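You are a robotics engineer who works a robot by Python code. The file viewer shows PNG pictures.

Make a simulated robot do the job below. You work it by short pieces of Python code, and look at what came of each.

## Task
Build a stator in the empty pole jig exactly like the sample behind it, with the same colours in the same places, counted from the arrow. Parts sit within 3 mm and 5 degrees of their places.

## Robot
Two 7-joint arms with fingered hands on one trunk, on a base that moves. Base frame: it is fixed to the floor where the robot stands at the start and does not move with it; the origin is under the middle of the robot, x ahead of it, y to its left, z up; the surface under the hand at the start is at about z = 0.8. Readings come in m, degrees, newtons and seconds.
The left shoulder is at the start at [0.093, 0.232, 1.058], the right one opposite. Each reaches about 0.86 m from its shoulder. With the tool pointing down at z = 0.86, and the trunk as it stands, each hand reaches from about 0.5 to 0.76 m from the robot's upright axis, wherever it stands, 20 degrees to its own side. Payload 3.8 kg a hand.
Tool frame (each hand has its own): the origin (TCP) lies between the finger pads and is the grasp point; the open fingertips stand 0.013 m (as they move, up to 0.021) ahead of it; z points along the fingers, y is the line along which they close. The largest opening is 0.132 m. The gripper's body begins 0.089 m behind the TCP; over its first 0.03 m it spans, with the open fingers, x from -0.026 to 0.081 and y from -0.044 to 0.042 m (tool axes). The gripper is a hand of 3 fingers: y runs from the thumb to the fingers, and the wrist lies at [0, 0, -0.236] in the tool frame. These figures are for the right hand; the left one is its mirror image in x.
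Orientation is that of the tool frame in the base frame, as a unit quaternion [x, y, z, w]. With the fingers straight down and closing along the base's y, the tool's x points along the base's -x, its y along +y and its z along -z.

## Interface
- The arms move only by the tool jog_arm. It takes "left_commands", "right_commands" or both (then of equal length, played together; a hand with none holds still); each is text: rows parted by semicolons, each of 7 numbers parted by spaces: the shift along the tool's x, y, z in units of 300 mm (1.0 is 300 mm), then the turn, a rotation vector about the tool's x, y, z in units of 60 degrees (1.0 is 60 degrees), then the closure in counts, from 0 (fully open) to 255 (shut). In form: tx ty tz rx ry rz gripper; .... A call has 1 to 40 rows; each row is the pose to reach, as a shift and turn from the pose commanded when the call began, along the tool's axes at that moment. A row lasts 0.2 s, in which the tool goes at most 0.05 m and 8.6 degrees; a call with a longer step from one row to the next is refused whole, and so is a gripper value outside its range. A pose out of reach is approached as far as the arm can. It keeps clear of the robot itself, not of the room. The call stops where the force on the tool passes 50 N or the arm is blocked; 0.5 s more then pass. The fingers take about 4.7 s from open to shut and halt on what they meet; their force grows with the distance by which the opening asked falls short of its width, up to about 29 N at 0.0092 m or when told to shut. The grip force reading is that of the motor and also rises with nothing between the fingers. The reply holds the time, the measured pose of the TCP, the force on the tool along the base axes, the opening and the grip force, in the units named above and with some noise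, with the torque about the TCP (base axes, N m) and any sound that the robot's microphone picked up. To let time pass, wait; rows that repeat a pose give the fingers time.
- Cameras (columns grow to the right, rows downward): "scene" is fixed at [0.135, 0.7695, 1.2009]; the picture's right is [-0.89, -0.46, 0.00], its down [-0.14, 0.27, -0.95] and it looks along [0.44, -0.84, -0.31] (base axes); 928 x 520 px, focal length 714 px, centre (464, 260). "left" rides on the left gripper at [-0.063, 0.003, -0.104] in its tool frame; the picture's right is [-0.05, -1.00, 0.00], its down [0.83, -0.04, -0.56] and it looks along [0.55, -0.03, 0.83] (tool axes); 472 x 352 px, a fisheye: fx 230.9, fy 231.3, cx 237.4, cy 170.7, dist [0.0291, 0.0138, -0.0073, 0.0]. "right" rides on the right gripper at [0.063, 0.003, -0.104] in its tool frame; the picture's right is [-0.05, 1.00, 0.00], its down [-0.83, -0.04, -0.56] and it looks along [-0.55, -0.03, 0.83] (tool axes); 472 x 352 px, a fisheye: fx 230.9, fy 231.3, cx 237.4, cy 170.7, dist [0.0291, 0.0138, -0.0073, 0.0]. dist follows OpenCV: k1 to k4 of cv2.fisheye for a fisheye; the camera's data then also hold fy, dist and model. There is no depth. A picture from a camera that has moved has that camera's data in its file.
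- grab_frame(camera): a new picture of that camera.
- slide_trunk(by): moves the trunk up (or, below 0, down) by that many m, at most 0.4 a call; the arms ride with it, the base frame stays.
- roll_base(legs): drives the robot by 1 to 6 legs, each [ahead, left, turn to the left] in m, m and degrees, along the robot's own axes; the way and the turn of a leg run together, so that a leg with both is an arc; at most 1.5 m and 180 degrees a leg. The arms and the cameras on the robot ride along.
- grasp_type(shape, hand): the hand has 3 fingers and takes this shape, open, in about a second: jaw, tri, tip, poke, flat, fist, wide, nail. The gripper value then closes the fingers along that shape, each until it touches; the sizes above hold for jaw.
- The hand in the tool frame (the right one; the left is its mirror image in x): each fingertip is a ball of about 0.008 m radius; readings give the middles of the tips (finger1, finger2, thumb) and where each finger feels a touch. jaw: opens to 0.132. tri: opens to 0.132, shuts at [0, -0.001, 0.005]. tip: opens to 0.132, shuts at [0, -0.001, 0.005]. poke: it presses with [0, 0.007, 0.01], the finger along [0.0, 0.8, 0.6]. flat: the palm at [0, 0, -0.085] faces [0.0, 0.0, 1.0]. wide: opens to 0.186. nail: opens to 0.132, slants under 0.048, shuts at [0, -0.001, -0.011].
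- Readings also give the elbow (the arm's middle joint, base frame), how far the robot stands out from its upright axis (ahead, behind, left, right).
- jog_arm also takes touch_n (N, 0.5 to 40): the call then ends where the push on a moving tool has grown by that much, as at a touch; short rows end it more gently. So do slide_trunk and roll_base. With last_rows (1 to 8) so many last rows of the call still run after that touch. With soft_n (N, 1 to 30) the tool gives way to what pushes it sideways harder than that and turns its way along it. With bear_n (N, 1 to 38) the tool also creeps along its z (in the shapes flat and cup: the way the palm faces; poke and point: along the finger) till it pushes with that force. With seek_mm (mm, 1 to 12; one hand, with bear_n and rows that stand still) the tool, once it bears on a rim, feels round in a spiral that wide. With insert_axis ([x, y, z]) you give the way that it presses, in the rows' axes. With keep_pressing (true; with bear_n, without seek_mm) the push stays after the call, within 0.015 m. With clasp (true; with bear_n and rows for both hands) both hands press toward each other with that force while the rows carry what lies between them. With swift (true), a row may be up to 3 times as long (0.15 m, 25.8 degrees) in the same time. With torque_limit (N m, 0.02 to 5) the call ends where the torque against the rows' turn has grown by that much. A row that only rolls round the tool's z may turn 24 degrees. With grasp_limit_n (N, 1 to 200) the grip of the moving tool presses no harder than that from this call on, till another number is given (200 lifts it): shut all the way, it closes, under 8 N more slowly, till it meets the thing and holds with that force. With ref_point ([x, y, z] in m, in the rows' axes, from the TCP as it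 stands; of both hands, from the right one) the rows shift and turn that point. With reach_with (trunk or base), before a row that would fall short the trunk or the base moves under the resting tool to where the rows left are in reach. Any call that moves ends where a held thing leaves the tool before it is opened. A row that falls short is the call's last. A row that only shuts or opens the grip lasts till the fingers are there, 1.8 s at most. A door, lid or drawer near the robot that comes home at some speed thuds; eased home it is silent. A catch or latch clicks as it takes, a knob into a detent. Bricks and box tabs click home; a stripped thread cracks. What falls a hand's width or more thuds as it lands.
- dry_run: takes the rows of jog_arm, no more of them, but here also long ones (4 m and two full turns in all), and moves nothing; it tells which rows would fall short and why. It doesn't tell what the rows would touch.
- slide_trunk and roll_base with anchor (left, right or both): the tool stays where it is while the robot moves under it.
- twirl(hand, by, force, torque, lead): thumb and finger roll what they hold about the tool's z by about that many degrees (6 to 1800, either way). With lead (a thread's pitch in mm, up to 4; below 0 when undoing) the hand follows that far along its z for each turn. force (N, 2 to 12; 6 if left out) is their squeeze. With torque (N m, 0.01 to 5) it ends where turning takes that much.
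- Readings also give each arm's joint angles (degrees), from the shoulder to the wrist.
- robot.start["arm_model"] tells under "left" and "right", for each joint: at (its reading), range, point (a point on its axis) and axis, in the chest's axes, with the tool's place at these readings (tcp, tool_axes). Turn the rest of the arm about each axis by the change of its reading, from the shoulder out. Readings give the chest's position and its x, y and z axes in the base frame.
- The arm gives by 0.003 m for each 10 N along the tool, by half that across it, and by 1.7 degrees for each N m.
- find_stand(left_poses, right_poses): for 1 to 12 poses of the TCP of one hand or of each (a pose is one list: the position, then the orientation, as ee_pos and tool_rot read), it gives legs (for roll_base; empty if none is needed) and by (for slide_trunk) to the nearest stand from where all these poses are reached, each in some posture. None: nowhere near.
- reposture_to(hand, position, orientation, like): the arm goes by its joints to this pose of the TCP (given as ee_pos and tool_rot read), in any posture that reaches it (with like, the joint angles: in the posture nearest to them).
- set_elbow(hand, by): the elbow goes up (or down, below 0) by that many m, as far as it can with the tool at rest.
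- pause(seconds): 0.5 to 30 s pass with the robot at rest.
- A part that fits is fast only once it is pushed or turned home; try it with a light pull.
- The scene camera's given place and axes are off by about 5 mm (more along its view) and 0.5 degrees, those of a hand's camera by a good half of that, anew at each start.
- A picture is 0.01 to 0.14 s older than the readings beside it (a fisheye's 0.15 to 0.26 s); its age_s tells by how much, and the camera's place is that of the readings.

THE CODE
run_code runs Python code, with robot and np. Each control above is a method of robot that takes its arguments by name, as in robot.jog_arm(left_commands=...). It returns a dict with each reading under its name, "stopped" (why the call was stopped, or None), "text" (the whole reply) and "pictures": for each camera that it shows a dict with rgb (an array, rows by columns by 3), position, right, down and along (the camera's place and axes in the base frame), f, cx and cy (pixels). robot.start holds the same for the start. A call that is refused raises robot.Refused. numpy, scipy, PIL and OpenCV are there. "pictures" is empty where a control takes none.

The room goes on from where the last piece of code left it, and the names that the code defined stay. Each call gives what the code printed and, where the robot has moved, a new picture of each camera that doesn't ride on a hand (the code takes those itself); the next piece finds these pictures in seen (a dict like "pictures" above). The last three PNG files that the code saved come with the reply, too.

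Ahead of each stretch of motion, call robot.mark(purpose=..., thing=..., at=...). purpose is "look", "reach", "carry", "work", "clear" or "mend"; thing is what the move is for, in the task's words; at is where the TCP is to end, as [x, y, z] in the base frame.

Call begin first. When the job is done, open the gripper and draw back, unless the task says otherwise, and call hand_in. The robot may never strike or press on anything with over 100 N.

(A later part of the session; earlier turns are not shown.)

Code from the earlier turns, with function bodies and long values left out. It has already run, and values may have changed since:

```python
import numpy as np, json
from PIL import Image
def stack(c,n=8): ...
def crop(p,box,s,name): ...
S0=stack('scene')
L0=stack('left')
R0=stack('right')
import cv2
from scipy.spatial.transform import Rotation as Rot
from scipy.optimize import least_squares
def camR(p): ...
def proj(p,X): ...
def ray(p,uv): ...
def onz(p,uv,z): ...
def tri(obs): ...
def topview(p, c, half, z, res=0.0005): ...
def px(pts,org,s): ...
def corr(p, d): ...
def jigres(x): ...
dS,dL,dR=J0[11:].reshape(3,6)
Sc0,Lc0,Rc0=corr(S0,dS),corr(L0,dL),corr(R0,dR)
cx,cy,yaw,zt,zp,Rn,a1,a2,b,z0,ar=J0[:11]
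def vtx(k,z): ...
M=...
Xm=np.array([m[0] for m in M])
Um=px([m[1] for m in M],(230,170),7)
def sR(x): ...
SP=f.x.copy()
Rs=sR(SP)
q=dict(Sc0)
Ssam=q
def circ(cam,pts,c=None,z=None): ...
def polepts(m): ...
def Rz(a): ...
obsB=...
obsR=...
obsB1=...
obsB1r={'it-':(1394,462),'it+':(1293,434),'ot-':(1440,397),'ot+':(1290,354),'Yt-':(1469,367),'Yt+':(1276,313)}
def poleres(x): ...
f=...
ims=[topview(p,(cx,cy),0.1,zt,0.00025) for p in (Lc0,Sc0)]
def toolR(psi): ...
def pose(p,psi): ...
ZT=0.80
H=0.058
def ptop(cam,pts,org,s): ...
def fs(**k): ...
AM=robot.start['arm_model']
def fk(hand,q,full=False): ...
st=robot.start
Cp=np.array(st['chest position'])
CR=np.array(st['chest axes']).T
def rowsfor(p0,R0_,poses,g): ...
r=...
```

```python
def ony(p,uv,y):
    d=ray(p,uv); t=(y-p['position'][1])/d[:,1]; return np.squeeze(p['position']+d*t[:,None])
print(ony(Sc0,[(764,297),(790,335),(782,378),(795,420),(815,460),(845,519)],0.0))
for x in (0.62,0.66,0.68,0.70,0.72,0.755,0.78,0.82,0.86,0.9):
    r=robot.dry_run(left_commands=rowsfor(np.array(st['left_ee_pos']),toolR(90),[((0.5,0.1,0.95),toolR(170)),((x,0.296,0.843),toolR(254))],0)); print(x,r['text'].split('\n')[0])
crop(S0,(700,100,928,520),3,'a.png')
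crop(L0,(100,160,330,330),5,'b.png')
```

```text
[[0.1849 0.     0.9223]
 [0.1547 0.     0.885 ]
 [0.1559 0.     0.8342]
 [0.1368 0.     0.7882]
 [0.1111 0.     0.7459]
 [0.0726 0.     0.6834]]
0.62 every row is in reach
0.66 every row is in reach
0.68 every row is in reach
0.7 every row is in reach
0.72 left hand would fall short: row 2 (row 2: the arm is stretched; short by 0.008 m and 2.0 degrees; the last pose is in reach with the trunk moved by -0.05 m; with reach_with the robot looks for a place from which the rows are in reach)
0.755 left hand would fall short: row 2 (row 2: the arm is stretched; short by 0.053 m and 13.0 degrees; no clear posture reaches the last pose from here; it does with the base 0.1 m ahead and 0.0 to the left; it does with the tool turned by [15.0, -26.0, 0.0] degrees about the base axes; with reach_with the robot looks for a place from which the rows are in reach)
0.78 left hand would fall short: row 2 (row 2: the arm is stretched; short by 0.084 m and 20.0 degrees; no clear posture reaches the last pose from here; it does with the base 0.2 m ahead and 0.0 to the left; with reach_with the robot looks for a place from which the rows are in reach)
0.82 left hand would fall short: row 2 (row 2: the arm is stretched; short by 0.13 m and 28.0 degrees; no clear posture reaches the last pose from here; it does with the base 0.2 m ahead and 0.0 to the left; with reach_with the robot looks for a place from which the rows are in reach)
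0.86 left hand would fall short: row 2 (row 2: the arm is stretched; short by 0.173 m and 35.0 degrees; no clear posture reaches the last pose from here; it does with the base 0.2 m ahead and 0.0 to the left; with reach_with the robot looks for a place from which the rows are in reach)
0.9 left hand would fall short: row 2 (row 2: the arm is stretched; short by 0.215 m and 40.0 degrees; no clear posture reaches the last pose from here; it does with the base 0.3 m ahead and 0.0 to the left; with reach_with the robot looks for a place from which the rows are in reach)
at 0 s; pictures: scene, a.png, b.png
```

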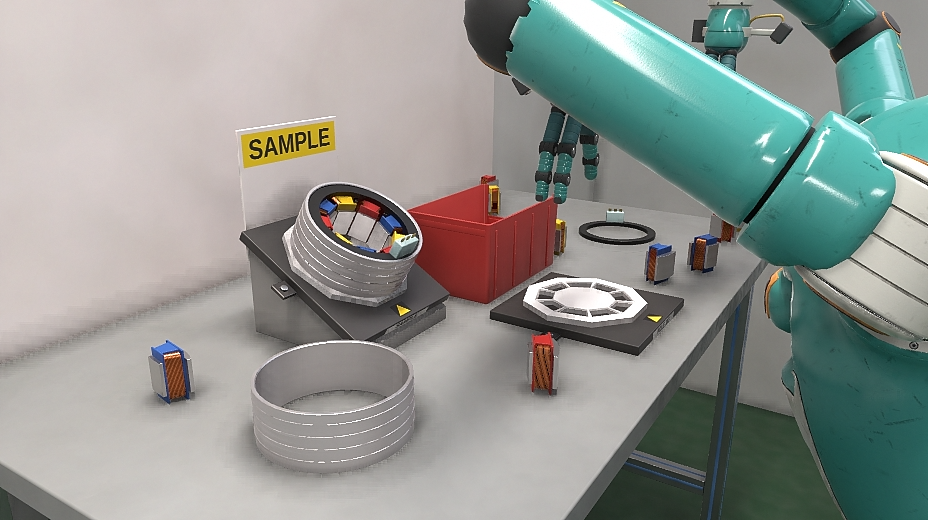

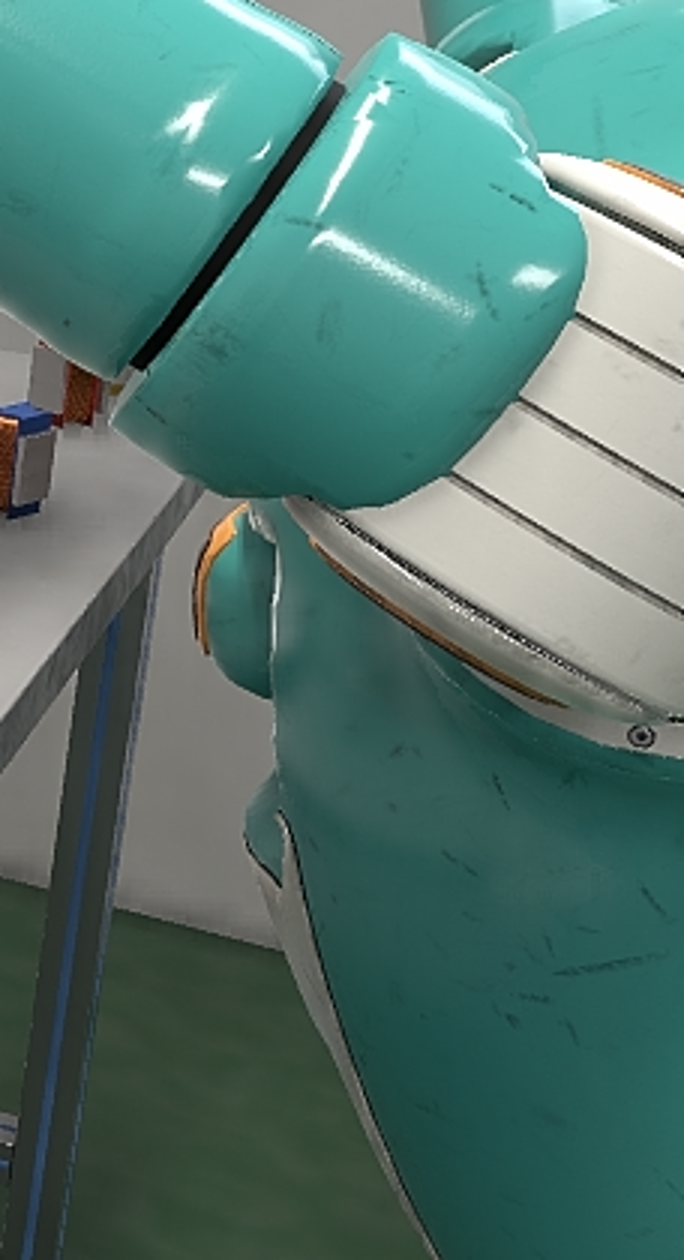

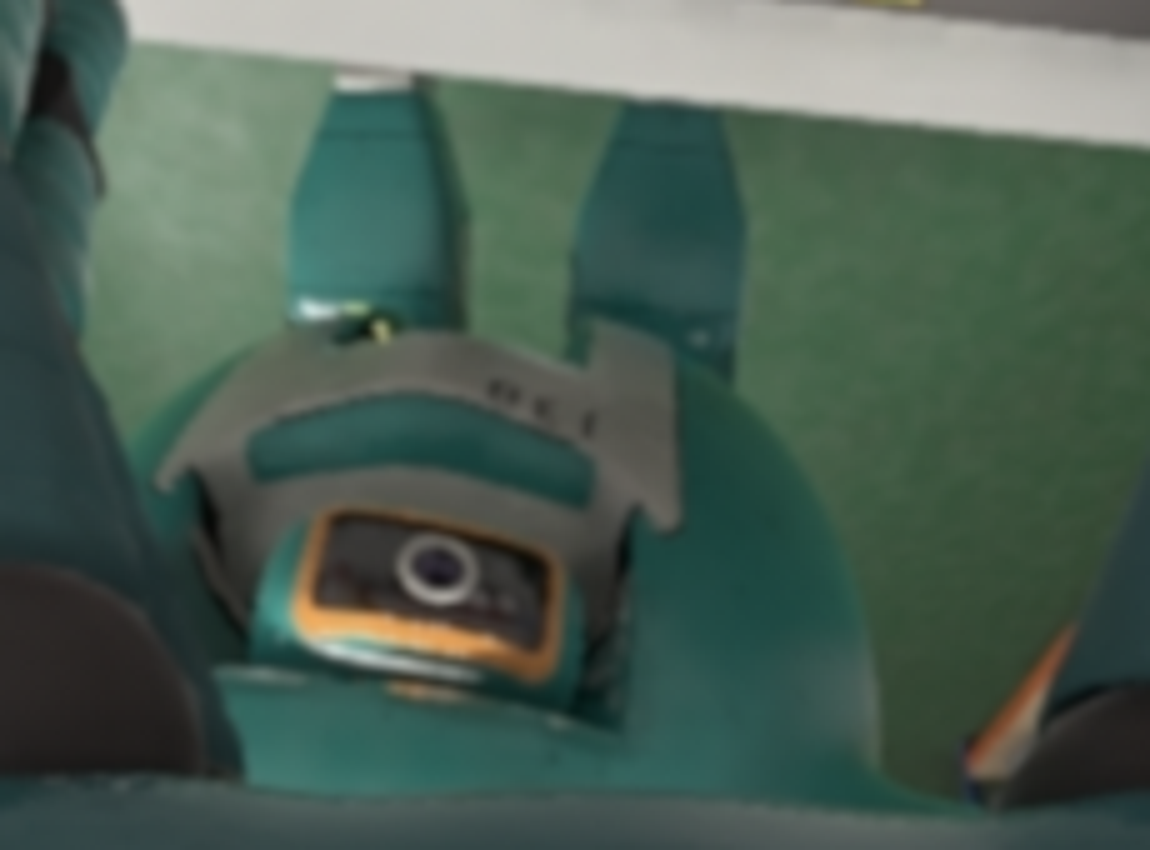

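```python
JC=np.array([cx,cy]); JY=np.degrees(yaw)
def pock(k,z=0.855):
    a=180+40*k+JY; return (JC[0]+0.057*np.cos(np.radians(a)),JC[1]+0.057*np.sin(np.radians(a)),z),a
R3p=[pose((0.853,-0.70,z),180) for z in (0.843,0.91)]
Y3p=[pose((0.79,-0.6,z),230) for z in (0.843,0.91)]
Hs=[pose((0.555,0.262,0.84),90),pose((cx,cy,0.94),60),pose((cx,cy,0.86),60)]
fs(right_poses=R3p)
fs(right_poses=R3p+Y3p+[pose(*pock(6)),pose(*pock(7))])
fs(right_poses=R3p+Y3p+[pose(*pock(6)),pose(*pock(7))],left_poses=Hs)
fs(right_poses=R3p+Y3p+[pose(*pock(6)),pose(*pock(7)),pose((0.53,-0.635,0.82),-68)],left_poses=Hs)
fs(right_poses=[pose((0.37,-0.34,0.843),160),pose((0.313,-0.432,0.843),-30),pose((0.317,-0.63,0.843),-125),pose((0.30,-0.72,0.843),130),pose((0.57,-0.405,0.843),70)])
def ik(hand,p,R,q0,Cp,CR,w=1e-3,qref=None):
    m=AM[hand]; lo,hi=np.array(m['range']).T
    pc=CR.T@(np.array(p)-Cp); Rc_=CR.T@R; qref=np.array(q0 if qref is None else qref)
    def g(q):
        T,RT=fk(hand,q)
        return np.r_[(T-pc)*100,cv2.Rodrigues(RT@Rc_.T)[0].ravel()*30,(q-qref)*w]
    f=least_squares(g,np.clip(q0,lo+.1,hi-.1),bounds=(lo,hi)); return f.x,np.linalg.norm(f.fun[:6])
q=np.array(st['left_joint angles'])
for p,a in [((0.42,0,0.96),150),((0.40,0.08,0.91),207),((0.40,0.08,0.843),207),pock(0,0.9),pock(0)]:
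    q,e=ik('left',p,toolR(a),q,Cp,CR); print(q.round(0),round(e,3))
q=np.array(st['right_joint angles'])
for p,a in [((0.37,-0.34,0.91),160),((0.37,-0.34,0.843),160),pock(8,0.9),((0.35,-0.3,0.9),50),((0.313,-0.432,0.843),-30),pock(2),((0.317,-0.63,0.843),-125),pock(3)]:
    q,e=ik('right',p,toolR(a),q,Cp,CR); print(q.round(0),round(e,3))
```

```text
legs: [[0.525, -0.975, 0.0], [0.0, 0.0, 30.0]]
by: 0.1
legs: [[0.15, -0.375, 0.0], [0.0, 0.0, 30.0]]
by: 0.1
legs: [[0.15, -0.3, 0.0], [0.0, 0.0, 30.0]]
by: 0.1
legs: [[0.15, -0.3, 0.0], [0.0, 0.0, 30.0]]
by: 0.1
legs: [[0.0, -0.075, 0.0]]
by: 0.0
[146.  48. -88. 105. -62.  84.  55.] 0.0
[ 150.   61. -102.  122.  -64.   72.  110.] 0.0
[ 142.   58. -105.  124.  -74.   66.  115.] 0.0
[146.  20. -90.  89. -63.  77.  90.] 0.0
[143.  18. -93.  90. -67.  73.  92.] 0.0
[  50.   86.    9.  128.  104. -114. -105.] 0.0
[  40.   82.    7.  131.   93. -109. -107.] 0.0
[  98.   54.  -39.  126.   98. -115.  -42.] 0.0
[  57.   85.    1.  135.  106. -112.   16.] 0.0
[   6.   75.   43.  131.   91. -114.   64.] 0.0
[ 142.   83. -110.  128.  105.  -72.  172.] 0.009
[ 128.  132. -108.   97.  100.  -83.  114.] 0.0
[ 134.   79. -101.  119.  104.  -75.  128.] 0.0
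at 0 s; pictures: scene
```

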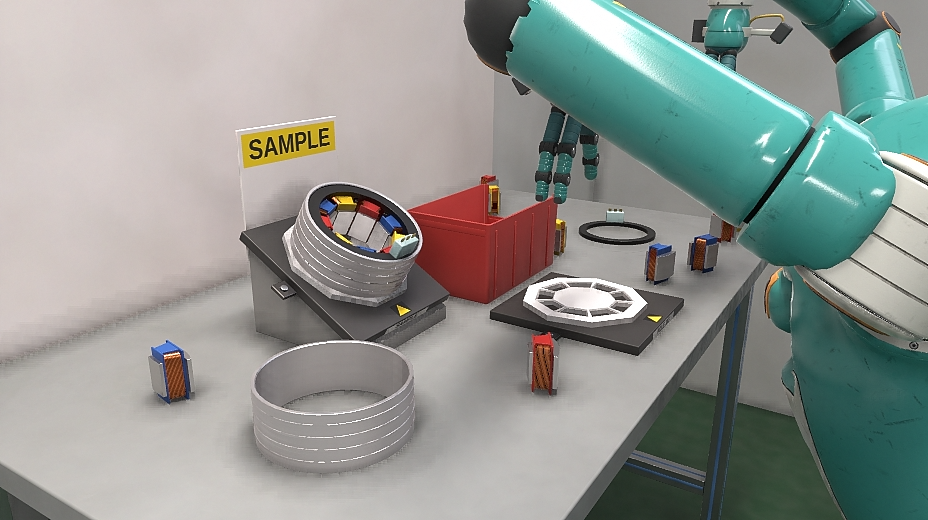

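```python
from scipy.ndimage import gaussian_filter1d
ST=dict(robot.start); LOG=[]
def upd(r,show=None):
    for k,v in r.items():
        if k not in('pictures',): ST[k]=v
    LOG.append({k:v for k,v in r.items() if k!='pictures'})
    if show:
        h=show; p,R=cur(h)
        print('t',r.get('clock'),'stopped:',r['stopped'],'| pos',p,'psi %.2f'%psiof(R),'zaxis',R[:2,2],'F',r[h+'_contact_force'],'T',r[h+'_torque'],'open',r[h+'_opening'],'gf',r[h+'_gripper_force'],'q',r[h+'_joint angles'])
        known=set(robot.start.keys())
        ex={k:v for k,v in r.items() if k not in known}
        if ex: print('   ',ex)
    return r
def cur(h): return np.array(ST[h+'_ee_pos'],float),Rot.from_quat(ST[h+'_tool_rot']).as_matrix()
def psiof(R): return np.degrees(np.arctan2(R[1,1],R[0,1]))
def cnt(w): return float(np.clip(255*(1-w/0.132),0,255))
PSI={'left':90.,'right':90.}; G={'left':0,'right':0}
def near(a,ref): return a+360*np.round((ref-a)/360)
def path(h,wps,v=0.04,w=8.0,rnd=0.02,acc=3):
    # wps: list of (x,y,z,psi); rounded corners, eased speed
    p,R=cur(h); W=np.array([list(p)+[near(psiof(R),PSI[h])]]+[list(a) for a in wps],float)
    sc=np.array([1,1,1,v/w])
    def cost(d): return np.maximum(np.linalg.norm(d[:,:3],axis=1),np.abs(d[:,3])*v/w)
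    s=np.r_[0,np.cumsum(cost(np.diff(W,axis=0))+1e-9)]; ds=0.0005; n=max(int(s[-1]/ds),8)
    u=np.linspace(0,s[-1],n); D=np.stack([np.interp(u,s,W[:,i]) for i in range(4)],1)
    if rnd and len(wps)>1:
        E=np.vstack([2*D[0]-D[:0:-1],D,2*D[-1]-D[-2::-1]]); D=gaussian_filter1d(E,rnd/2/ds,axis=0,mode='nearest')[n-1:2*n-1]; D[-1]=W[-1]; D[0]=W[0]
    s=np.r_[0,np.cumsum(cost(np.diff(D,axis=0))+1e-12)]; L=s[-1]
    for N in range(1,200):
        sp=np.minimum(1,np.minimum(np.arange(1,N+1),np.arange(N,0,-1))/acc)
        if sp.sum()*v>=L: break
    u=np.cumsum(sp)/sp.sum()*L
    return np.stack([np.interp(u,s,D[:,i]) for i in range(4)],1)
def rows(h,Pth,g):
    p,R=cur(h); return rowsfor(p,R,[(a[:3],toolR(a[3])) for a in Pth],g)
def dry(h,wps,g=None,**k):
    Pth=path(h,wps,**k)
    if len(Pth)>40: Pth=Pth[np.unique(np.linspace(0,len(Pth)-1,40).round().astype(int))]
    t=robot.dry_run(**{h+'_commands':rows(h,Pth,G[h] if g is None else g)})['text'].split('\n')[0]; print(len(Pth),'rows:',t); return t.startswith('every')
def go(h,wps,g=None,v=0.04,w=8.0,rnd=0.02,acc=3,hold=0,**k):
    Pth=path(h,wps,v,w,rnd,acc)
    if hold: Pth=np.vstack([Pth]+[Pth[-1:]]*hold)
    if g is None: g=G[h]
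    gg=g(Pth) if callable(g) else g
    txt=rows(h,Pth,gg); t=robot.dry_run(**{h+'_commands':txt})['text']
    if not t.startswith('every'): raise RuntimeError(t)
    r=robot.jog_arm(**{h+'_commands':txt},**k); upd(r,h)
    G[h]=gg[-1] if hasattr(gg,'__len__') else gg; PSI[h]=near(psiof(cur(h)[1]),Pth[-1,3]); return r
def shot(c,n=6):
    ps=[robot.grab_frame(camera=c)['pictures'][c] for i in range(n)]
    p=dict(ps[-1]); p['rgb']=np.clip(np.mean([a['rgb'].astype(float) for a in ps[1:]],0)+.5,0,255).astype(np.uint8)
    for k in('position','right','down','along'): p[k]=np.mean([a[k] for a in ps],0)
    p['sd']=np.std([a['position'] for a in ps],0); p['name']=c
    if c!='scene': p['tcp']=cur(c); p['tips']=np.array(ST[c+'_fingertips'])
    return p
print(robot.grab_frame(camera='left')['text']); print(shot('left')['sd'])
dry('left',[(*pock(2,0.92)[0],255.5),(*pock(2)[0],255.5)])
dry('left',[(*pock(2,0.92)[0],-104.5),(*pock(2)[0],-104.5)])
robot.mark(purpose='reach',thing='red pole',at=[0.402,0.080,0.843])
go('left',[(0.404,0.070,0.92,207),(0.402,0.080,0.888,207)],g=cnt(0.058))
L1=shot('left'); crop(L1,(0,0,472,352),3,'a.png'); print(ST['left_fingertips'],ST['chest position'])
```

```text
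taken
[0. 0. 0.]
25 rows: every row is in reach
28 rows: left hand would fall short: row 23 (row 23: joint 7 at its end (1 is at the shoulder); short by 0.003 m and 4.0 degrees; another posture of the arm reaches the last pose; with reach_with the robot looks for a place from which the rows are in reach)
t 4.0 stopped: None | pos [0.4022 0.0805 0.8874] psi -152.77 zaxis [-0.0024  0.0038] F [0.8, -0.1, -0.8] T [-0.02, 0.05, 0.04] open 0.0572 gf 0.1 q [145.7, 60.1, -101.5, 122.1, -67.6, 71.4, 111.7]
    {"left joints allow a turn about the tool's z of": [290.0, -70.0]}
[[-0.0121, 0.0371, 0.0052], [0.0121, 0.0366, 0.0053], [0.0004, -0.0378, 0.0041]] [0.0481, 0.0004, 1.0436]
at 4 s; pictures: scene, a.png
```

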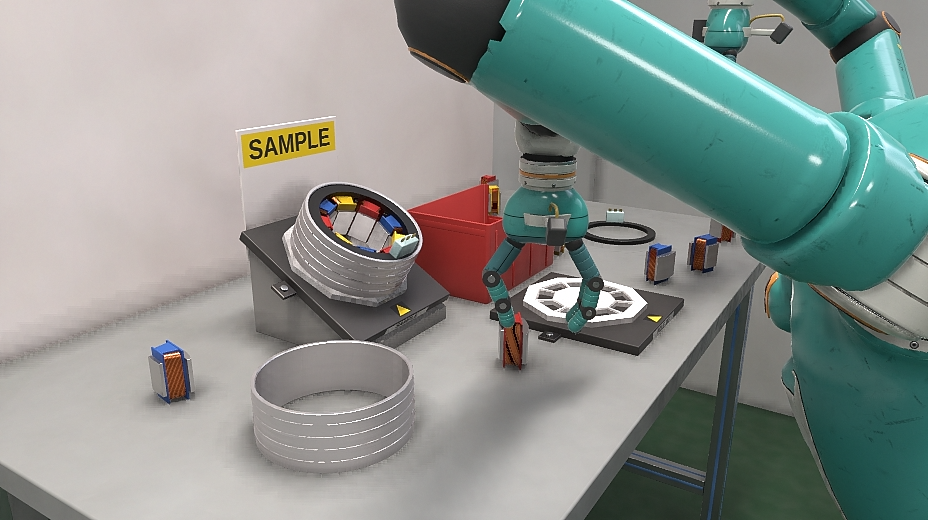

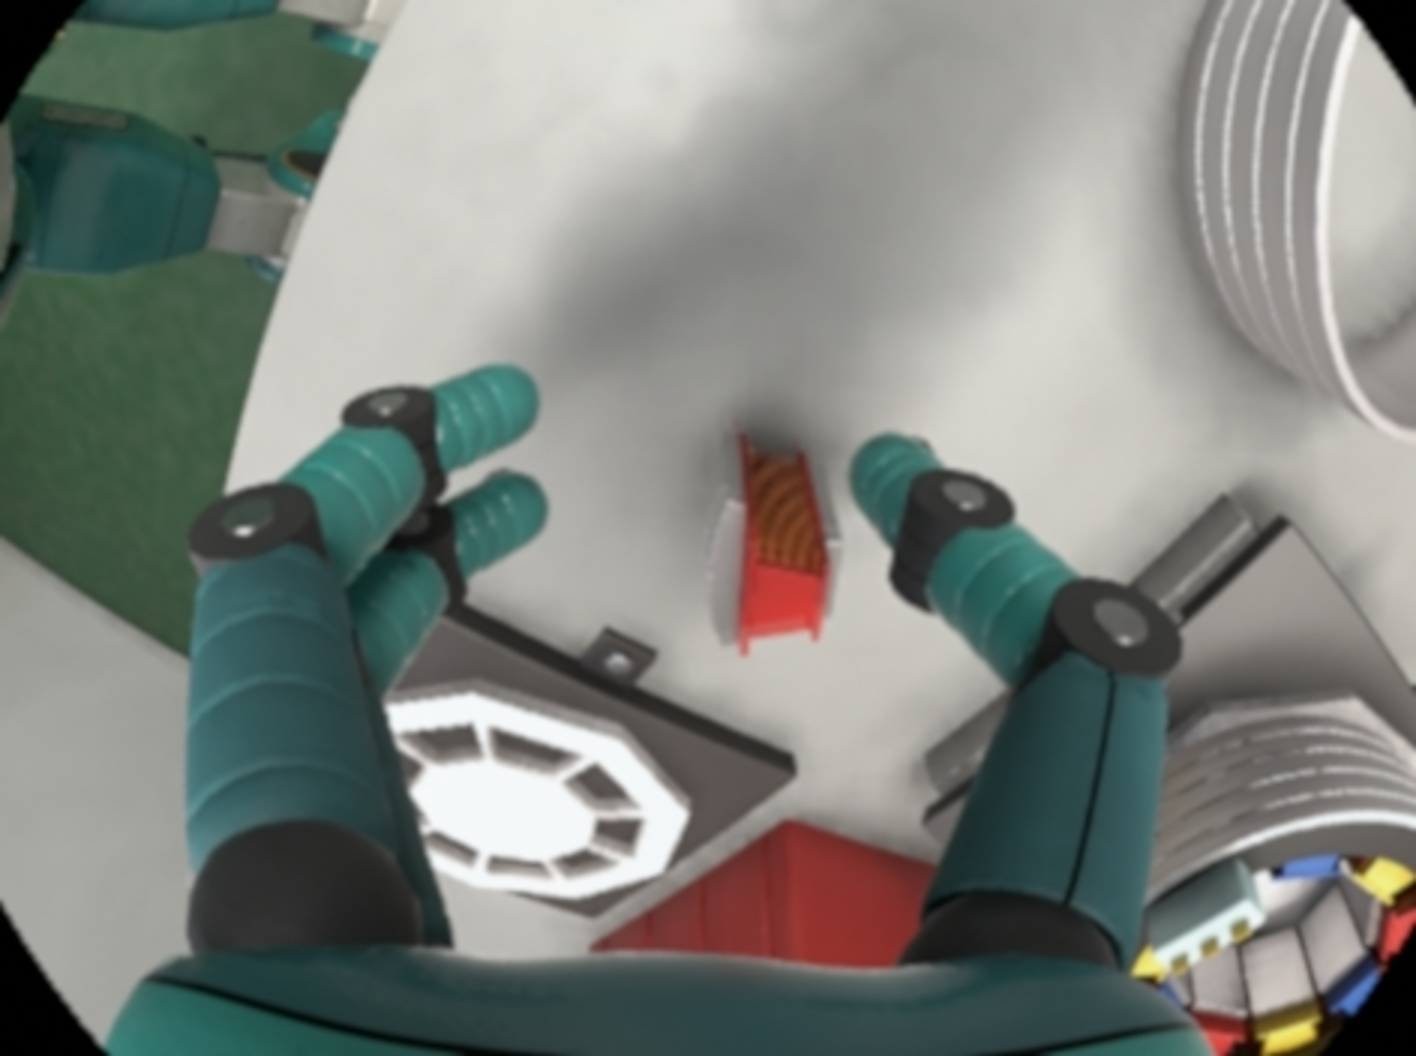

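```python
S1=shot('scene'); Sc1=corr(S1,dS); Lc1=corr(L1,dL)
crop(L1,(220,135,300,225),12,'a.png')
crop(S1,(470,220,620,380),7,'b.png')
d=np.abs(S1['rgb'].astype(int)-S0['rgb']).max(2); Image.fromarray(np.clip(d*4,0,255).astype(np.uint8)).save('c.png')
print(onz(Lc1,px([(745,655),(818,640),(828,565),(745,555)],(0,0),3),0.858),onz(Lc1,px([(738,420),(803,440)],(0,0),3),0.80))
print(LOG[-1]['text'])
```

```text
[[0.4458 0.0214 0.858 ]
 [0.4601 0.036  0.858 ]
 [0.4473 0.0583 0.858 ]
 [0.4277 0.0507 0.858 ]] [[0.4234 0.0578 0.8   ]
 [0.4446 0.0622 0.8   ]]
clock: 4.0
left_ee_pos: [0.4022, 0.0805, 0.8874]
left_tool_rot: [0.854, -0.521, -0.002, -0.001]
left_contact_force: [0.8, -0.1, -0.8]
left_torque: [-0.02, 0.05, 0.04]
left_opening: 0.0572
left_gripper_force: 0.1
left_shape: jaw
left_fingertips: [[-0.0121, 0.0371, 0.0052], [0.0121, 0.0366, 0.0053], [0.0004, -0.0378, 0.0041]]
left_joint angles: [145.7, 60.1, -101.5, 122.1, -67.6, 71.4, 111.7]
left_elbow: [0.3472, 0.3599, 1.2103]
right_ee_pos: [0.3017, -0.3202, 1.0698]
right_tool_rot: [0.0, 1.0, 0.0, 0.0]
right_contact_force: [0.5, 0.0, 0.2]
right_torque: [0.04, -0.01, 0.01]
right_opening: 0.1319
right_gripper_force: 0.0
right_shape: jaw
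right_fingertips: [[0.0117, 0.0736, 0.004], [-0.0119, 0.074, 0.0052], [0.0, -0.0752, 0.0035]]
right_joint angles: [54.0, 115.4, 21.4, 120.7, 136.0, -112.1, -35.1]
right_elbow: [0.13, -0.5273, 1.1767]
left joints allow a turn about the tool's z of: [290.0, -70.0]
trunk travel left (down, up): [-0.344, 0.138]
robot x, y, heading: [0.0026, 0.0053, -0.1]
stands out: [0.472, 0.28, 0.429, 0.601]
chest position: [0.0481, 0.0004, 1.0436]
chest axes: [[0.8701, 0.0, -0.4928], [0.0, 1.0, -0.0001], [0.4928, 0.0001, 0.8701]]
at 4 s; pictures: a.png, b.png, c.png
```

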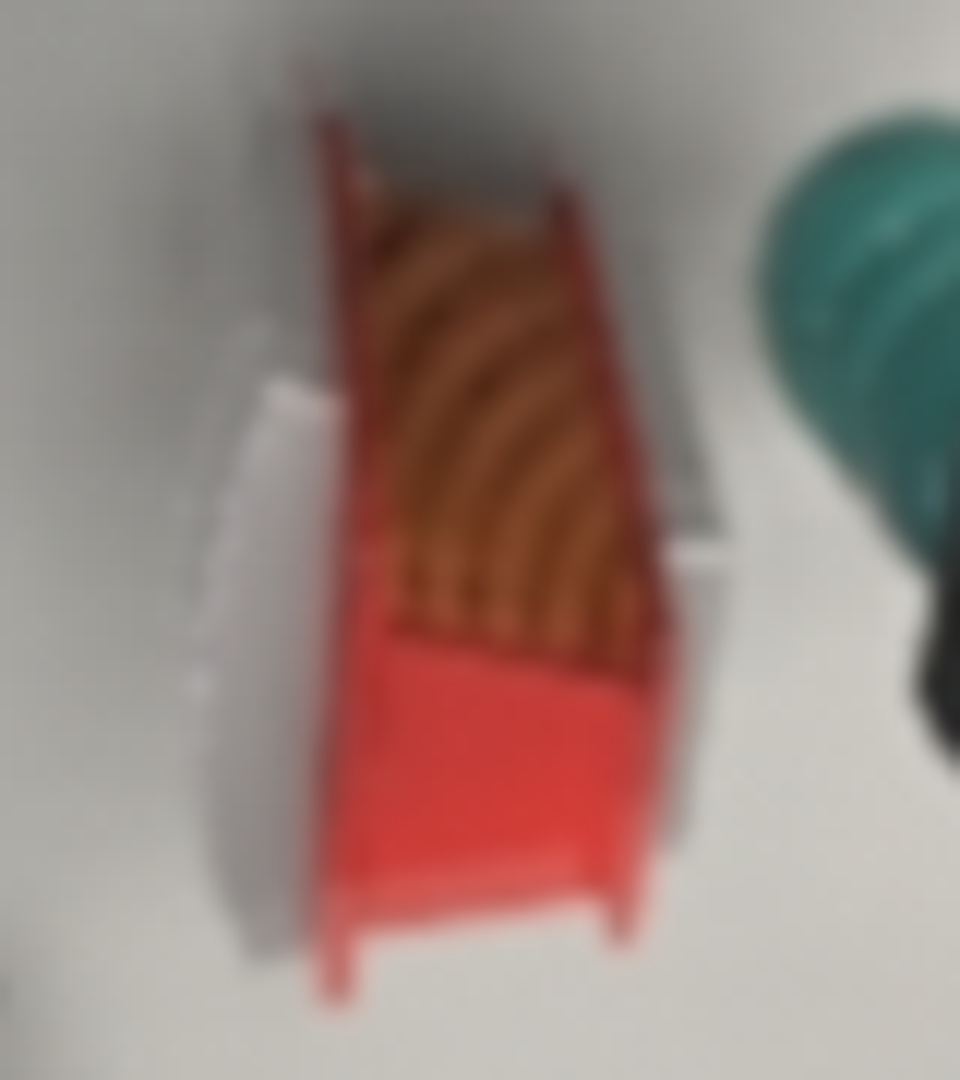

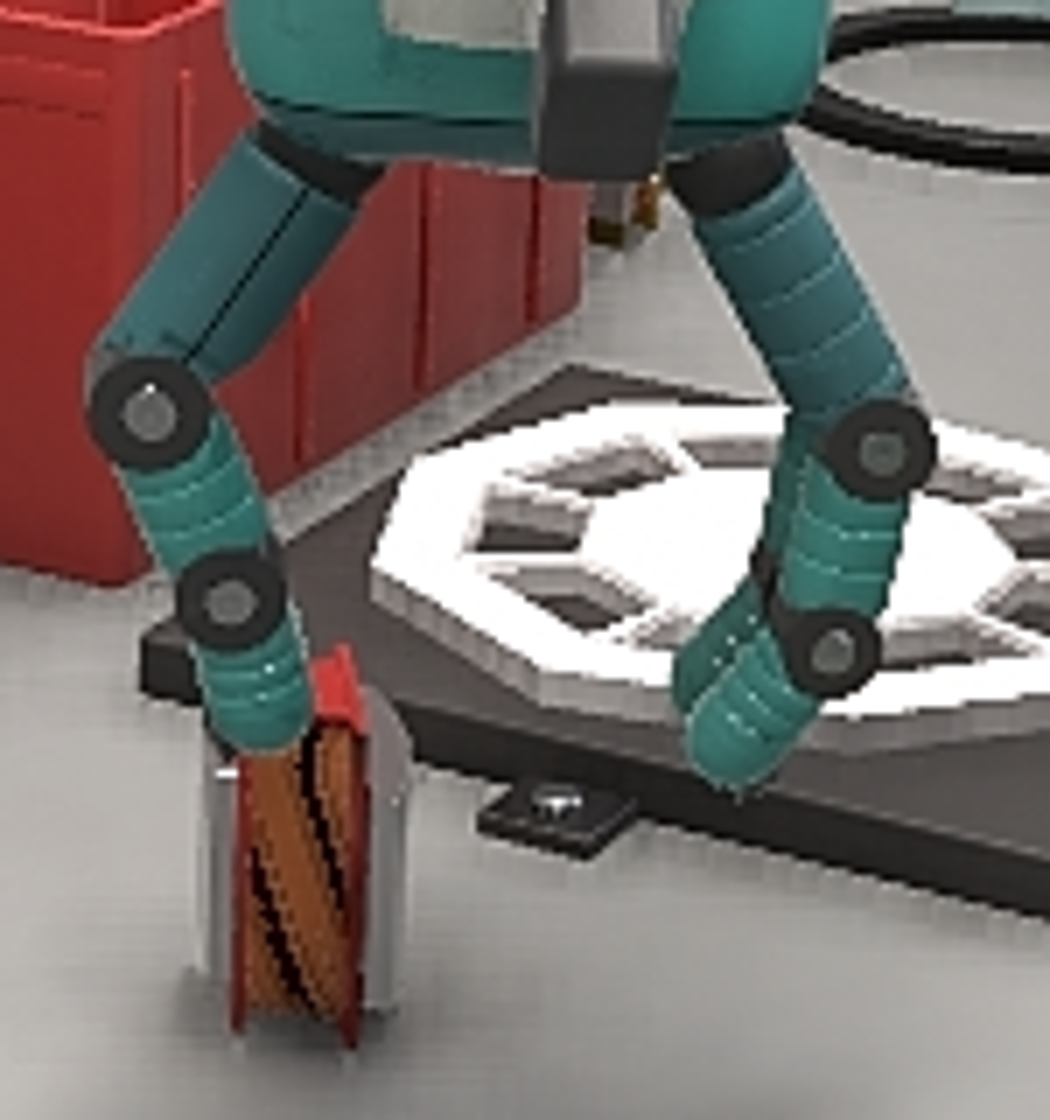

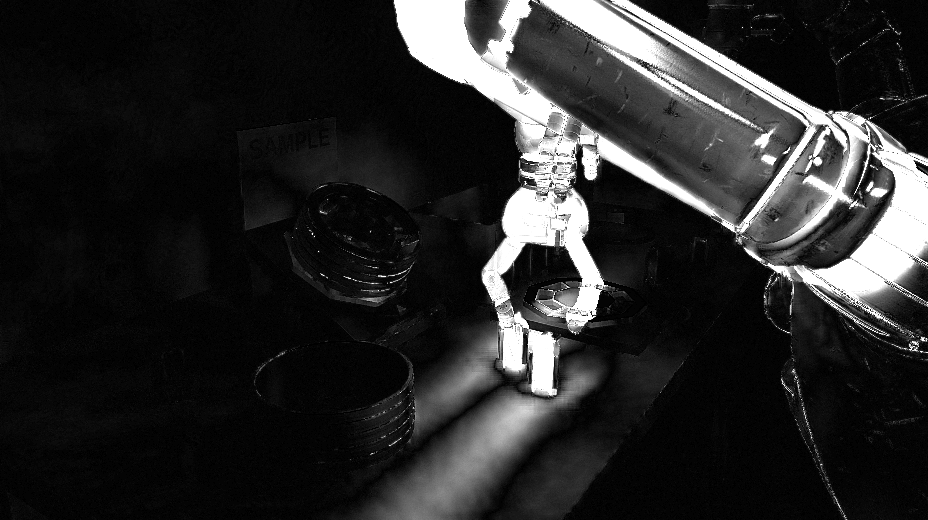

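```python
import time
SH=dict(H=0.058,hb=0.010,tf=0.002,wi=0.0136,wo=0.0195,ts=0.0044,ws=0.0138,ws2=0.0145,z1=0.009,z2=0.049,ry=0.0195,ty=0.0245,ty1=0.0228,c1=0.0122,c2=0.0175,k1=0.009,k2=0.013,zc=0.055,zk=0.057,zb=0.003)
RC=0.0545
def prism(poly,za,zb_):
    poly=np.array(poly,float); n=len(poly); F=[]
    for i in range(n):
        a,b_=poly[i],poly[(i+1)%n]; F.append(np.array([[*a,za],[*b_,za],[*b_,zb_],[*a,zb_]]))
    F.append(np.c_[poly,np.full(n,zb_)]); return F
def trap(r1,w1,r2,w2): return [(r1,-w1),(r2,-w2),(r2,w2),(r1,w1)]
def facing(F,c): return [f for f in F if np.cross(f[1]-f[0],f[2]-f[1])@(c-f[0])>0]
def polefaces(p,R,campos,s=None):
    s=s or SH; c=R.T@(campos-p); hb,tf=s['hb'],s['tf']
    Ry=RC+s['ry']; am=np.arcsin(s['ty']/Ry); an=np.linspace(-am,am,7)
    yoke=prism([(hb,-s['ty1'])]+[(Ry*np.cos(a)-RC,Ry*np.sin(a)) for a in an]+[(hb,s['ty1'])],s['z1'],s['z2'])
    parts=[prism(trap(-hb-s['ts'],s['ws'],-hb,s['ws2']),s['z1'],s['z2']),prism(trap(-hb,s['wi'],-hb+tf,s['wi']),0,s['H']),
           prism(trap(-hb+tf,s['c1'],hb-tf,s['c2']),s['zb'],s['zc'])+prism(trap(-hb+tf,s['k1'],hb-tf,s['k2']),s['zc'],s['zk']),prism(trap(hb-tf,s['wo'],hb,s['wo']),0,s['H']),yoke]
    i=int(np.searchsorted([-hb,-hb+tf,hb-tf,hb],c[0])); order=list(range(i))+list(range(4,i,-1))+[i]
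    return [f@R.T+p for j in order for f in facing(parts[j],c)]
JS=dict(Rn=0.0885,ri=0.0428,ro=0.0662,rib=0.0005,rib2=0.0012,ch=0.0015,cd=0.003,hn=0.008,a1=0.098,a2=0.116,b=0.098,hp=0.012)
def jigfaces(p,R,campos,s=None):
    # origin: centre of nonagon top
    s=s or JS; c=R.T@(campos-p); hn=s['hn']
    F=facing(prism([(-s['a2'],-s['b']),(s['a1'],-s['b']),(s['a1'],s['b']),(-s['a2'],s['b'])],-hn-s['hp'],-hn),c)
    t20=np.tan(np.radians(20)); walls=[]; tops=[]; O=[]
    for k in range(9):
        Q=Rz(np.radians(180+40*k))
        o=np.c_[trap(s['ri'],s['ri']*t20-s['rib'],s['ro'],s['ro']*t20-s['rib2']),np.zeros(4)]@Q.T
        ri,ro=s['ri']+s['ch'],s['ro']-s['ch']
        m=np.c_[trap(ri,ri*t20-s['rib']-s['ch']*.5,ro,ro*t20-s['rib2']-s['ch']*.5),np.full(4,-s['cd'])]@Q.T; l=m.copy(); l[:,2]=-hn
        F.append(l); O.append(o)
        for i in range(4):
            j=(i+1)%4; walls+=facing([np.array([l[j],l[i],m[i],m[j]])],c)
        for i in range(4):
            j=(i+1)%4; tops+=facing([np.array([m[j],m[i],o[i],o[j]])],c)
    V=[(s['Rn']*np.cos(np.radians(160+40*k)),s['Rn']*np.sin(np.radians(160+40*k))) for k in range(9)]
    walls.sort(key=lambda f:-np.linalg.norm(f.mean(0)-c))
    F+=walls+tops+facing(prism(V,-hn,0)[:-1],c)
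    V=np.c_[V,np.zeros(9)]; T=[np.array([x for o in O for x in (o[0],o[3])])]
    for k in range(9):
        n=(k+1)%9; T.append(np.array([O[k][1],V[k],V[n],O[k][2]])); T.append(np.array([O[k][3],O[k][2],V[n],O[n][1],O[n][0]]))
    return [f@R.T+p for f in F]+[[t@R.T+p for t in T]]
def subdiv(f,step=0.015):
    out=[]
    for i in range(len(f)):
        a,b_=f[i],f[(i+1)%len(f)]; n=int(np.linalg.norm(b_-a)/step)+1
        out.append(a+(b_-a)*(np.arange(n)/n)[:,None])
    return np.vstack(out)
BL={'left':1.0,'right':0.6,'scene':0.45}
def idmap(cam,faces,box,ss):
    x0,y0,x1,y1=box; im=np.zeros(((y1-y0)*ss,(x1-x0)*ss),np.int32)
    for i,f in enumerate(faces):
        for g in (f if isinstance(f,list) else [f]):
            uv=(proj(cam,subdiv(g))-[x0,y0]+0.5)*ss-0.5
            cv2.fillPoly(im,[np.round(uv*16).astype(np.int32)],i+1,shift=4)
    return im
def cover(cam,faces,box,ss=6):
    x0,y0,x1,y1=box; w,h=x1-x0,y1-y0; im=idmap(cam,faces,box,ss); n=len(faces)+1
    pix=(np.arange(h*ss)//ss)[:,None]*w+(np.arange(w*ss)//ss)[None,:]
    C=np.bincount((im*(w*h)+pix).ravel(),minlength=n*w*h).reshape(n,h,w).astype(np.float32)/ss**2
    return np.array([cv2.GaussianBlur(c,(0,0),BL[cam['name']]) for i,c in enumerate(C) if i==0 or c.any()])
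def handmask(cam):
    im=cam['rgb'].astype(int); m=(im[...,1]-im[...,0]>14)&(im[...,2]-im[...,0]>8)&(im[...,2]-im[...,1]<22)
    m=cv2.morphologyEx(m.astype(np.uint8),cv2.MORPH_OPEN,np.ones((3,3),np.uint8))
    m=cv2.morphologyEx(m,cv2.MORPH_CLOSE,cv2.getStructuringElement(cv2.MORPH_ELLIPSE,(21,21)))
    return cv2.dilate(m,cv2.getStructuringElement(cv2.MORPH_ELLIPSE,(9,9)))>0
class View:
    def __init__(s,cam,faces,pad=5,ng=4):
        s.cam=cam; pts=np.vstack([subdiv(g) for f in faces for g in (f if isinstance(f,list) else [f])]); uv=proj(cam,pts); Hh,Ww=cam['rgb'].shape[:2]
        s.box=b_=(max(0,int(uv[:,0].min())-pad-2),max(0,int(uv[:,1].min())-pad-2),min(Ww,int(uv[:,0].max())+pad+3),min(Hh,int(uv[:,1].max())+pad+3))
        m=cv2.dilate((idmap(cam,faces,b_,1)>0).astype(np.uint8),cv2.getStructuringElement(cv2.MORPH_ELLIPSE,(2*pad+1,)*2))>0
        s.m=m&~handmask(cam)[b_[1]:b_[3],b_[0]:b_[2]]
        s.Y=cam['rgb'][b_[1]:b_[3],b_[0]:b_[2]].astype(np.float32)[s.m]
        yy,xx=np.nonzero(s.m); xx=xx/s.m.shape[1]*(ng-1); yy=yy/s.m.shape[0]*(ng-1)
        s.B=np.array([np.exp(-((xx-i)**2+(yy-j)**2)/1.0) for i in range(ng) for j in range(ng)],np.float32); s.B/=s.B.sum(0); s.w=np.ones(len(xx),np.float32)
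    def res(s,faces,cam=None,rew=False):
        C=cover(cam or s.cam,faces,s.box)[:,s.m]; A=np.vstack([C[0]*s.B,C[1:]]); Aw=A*s.w
        N=(Aw@Aw.T).astype(float); co=np.linalg.solve(N+1e-3*np.eye(len(N)),Aw@((s.Y-120)*s.w[:,None]))
        r=A.T@co-(s.Y-120)
        if rew: s.w=(1/np.sqrt(1+(r**2).mean(1)/12**2)).astype(np.float32)
        s.rms=np.sqrt((r**2).mean()); return (r*s.w[:,None]).ravel()
def gn(fun,x0,steps,it=8,prior=None):
    x=np.array(x0,float); steps=np.array(steps,float)
    F=(lambda x,rew=False:fun(x,rew)) if prior is None else (lambda x,rew=False:np.r_[fun(x,rew),60*(x-x0)/prior])
    for n in range(it):
        if n>=2: F(x,True)
        r=F(x); J=np.stack([(F(x+np.eye(len(x))[i]*steps)-F(x-np.eye(len(x))[i]*steps))/2 for i in range(len(x))],1)
        N=J.T@J; d=-np.linalg.solve(N+1e-4*np.diag(np.diag(N))+1e-6*np.eye(len(x)),J.T@r)
        best=min([(np.sum(F(x+a*d*steps)**2),a) for a in (0.5,1,2)]+[(np.sum(r**2),0)]); x=x+best[1]*d*steps
        if n>=2 and np.abs(best[1]*d).max()<0.15: break
    return x
def overlay(cam,faces,box=None,s=8,pad=12):
    if box is None: box=View(cam,faces,pad).box
    im=np.array(Image.fromarray(cam['rgb']).crop(box).resize(((box[2]-box[0])*s,(box[3]-box[1])*s),Image.BICUBIC))
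    I=idmap(cam,faces,box,s); e=(I!=np.roll(I,1,0))|(I!=np.roll(I,1,1)); im[e]=(0,255,0); return im
def tile(ims,name):
    h=max(i.shape[0] for i in ims); Image.fromarray(np.hstack([np.pad(i,((0,h-i.shape[0]),(0,4),(0,0))) for i in ims])).save(name)
def pf(x,cam,z=None,s=None): return polefaces(np.array([x[0],x[1],ZT if z is None else z]),Rz(np.radians(x[2])),cam['position'],s)
def fitpole(cam,x0,z=None,freez=False):
    x=np.array(x0[:3],float); z=ZT if z is None else z
    for pad in (10,5):
        v=View(cam,pf(x,cam,z),pad); d=np.linalg.norm(cam['position']-[x[0],x[1],z])/cam['f']*0.5
        x=gn(lambda x,rew:v.res(pf(x,cam,z),rew=rew),x,[d,d,d/0.02*57])
    if freez: x=gn(lambda x,rew:v.res(pf(x,cam,x[3]),rew=rew),np.r_[x,z],[d,d,d/0.02*57,d])
    return x,v.rms
for c_,n in ((S0,'scene'),(Sc0,'scene'),(L0,'left'),(Lc0,'left'),(R0,'right'),(Rc0,'right')): c_['name']=n
t=time.time()
views=[(Lc1,(0.4455,0.042,210)),(Sc0,(0.757,0.293,254)),(Sc0,(0.402,0.079,207)),(Rc0,(0.369,-0.341,160)),(Rc0,(0.313,-0.432,-30)),(Sc0,(0.371,-0.339,160)),(Sc0,(0.314,-0.432,-30)),(Lc0,(0.402,0.079,207))]
X=[]
for c_,x in views:
    x,e=fitpole(c_,x); X.append(x); print(x,e)
print(time.time()-t)
tile([overlay(c_,pf(x,c_),pad=5) for (c_,_),x in zip(views[:4],X[:4])],'a.png')
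tile([overlay(c_,pf(x,c_),pad=5) for (c_,_),x in zip(views[4:],X[4:])],'b.png')
```

```text
[  0.4436   0.0432 209.2517] 9.276135000415207
[  0.7581   0.2928 254.9654] 22.454229170329725
[  0.403    0.0769 207.4531] 19.44360928792682
[  0.3694  -0.3417 159.3525] 8.045791002215807
[  0.3122  -0.4321 -27.9549] 7.177416383621127
[  0.3712  -0.3414 159.9005] 14.916202400236154
[  0.3135  -0.4314 -26.9916] 17.242832681303458
[  0.4015   0.0802 208.0045] 6.71768107660338
1.659956932067871
at 4 s; pictures: a.png, b.png
```

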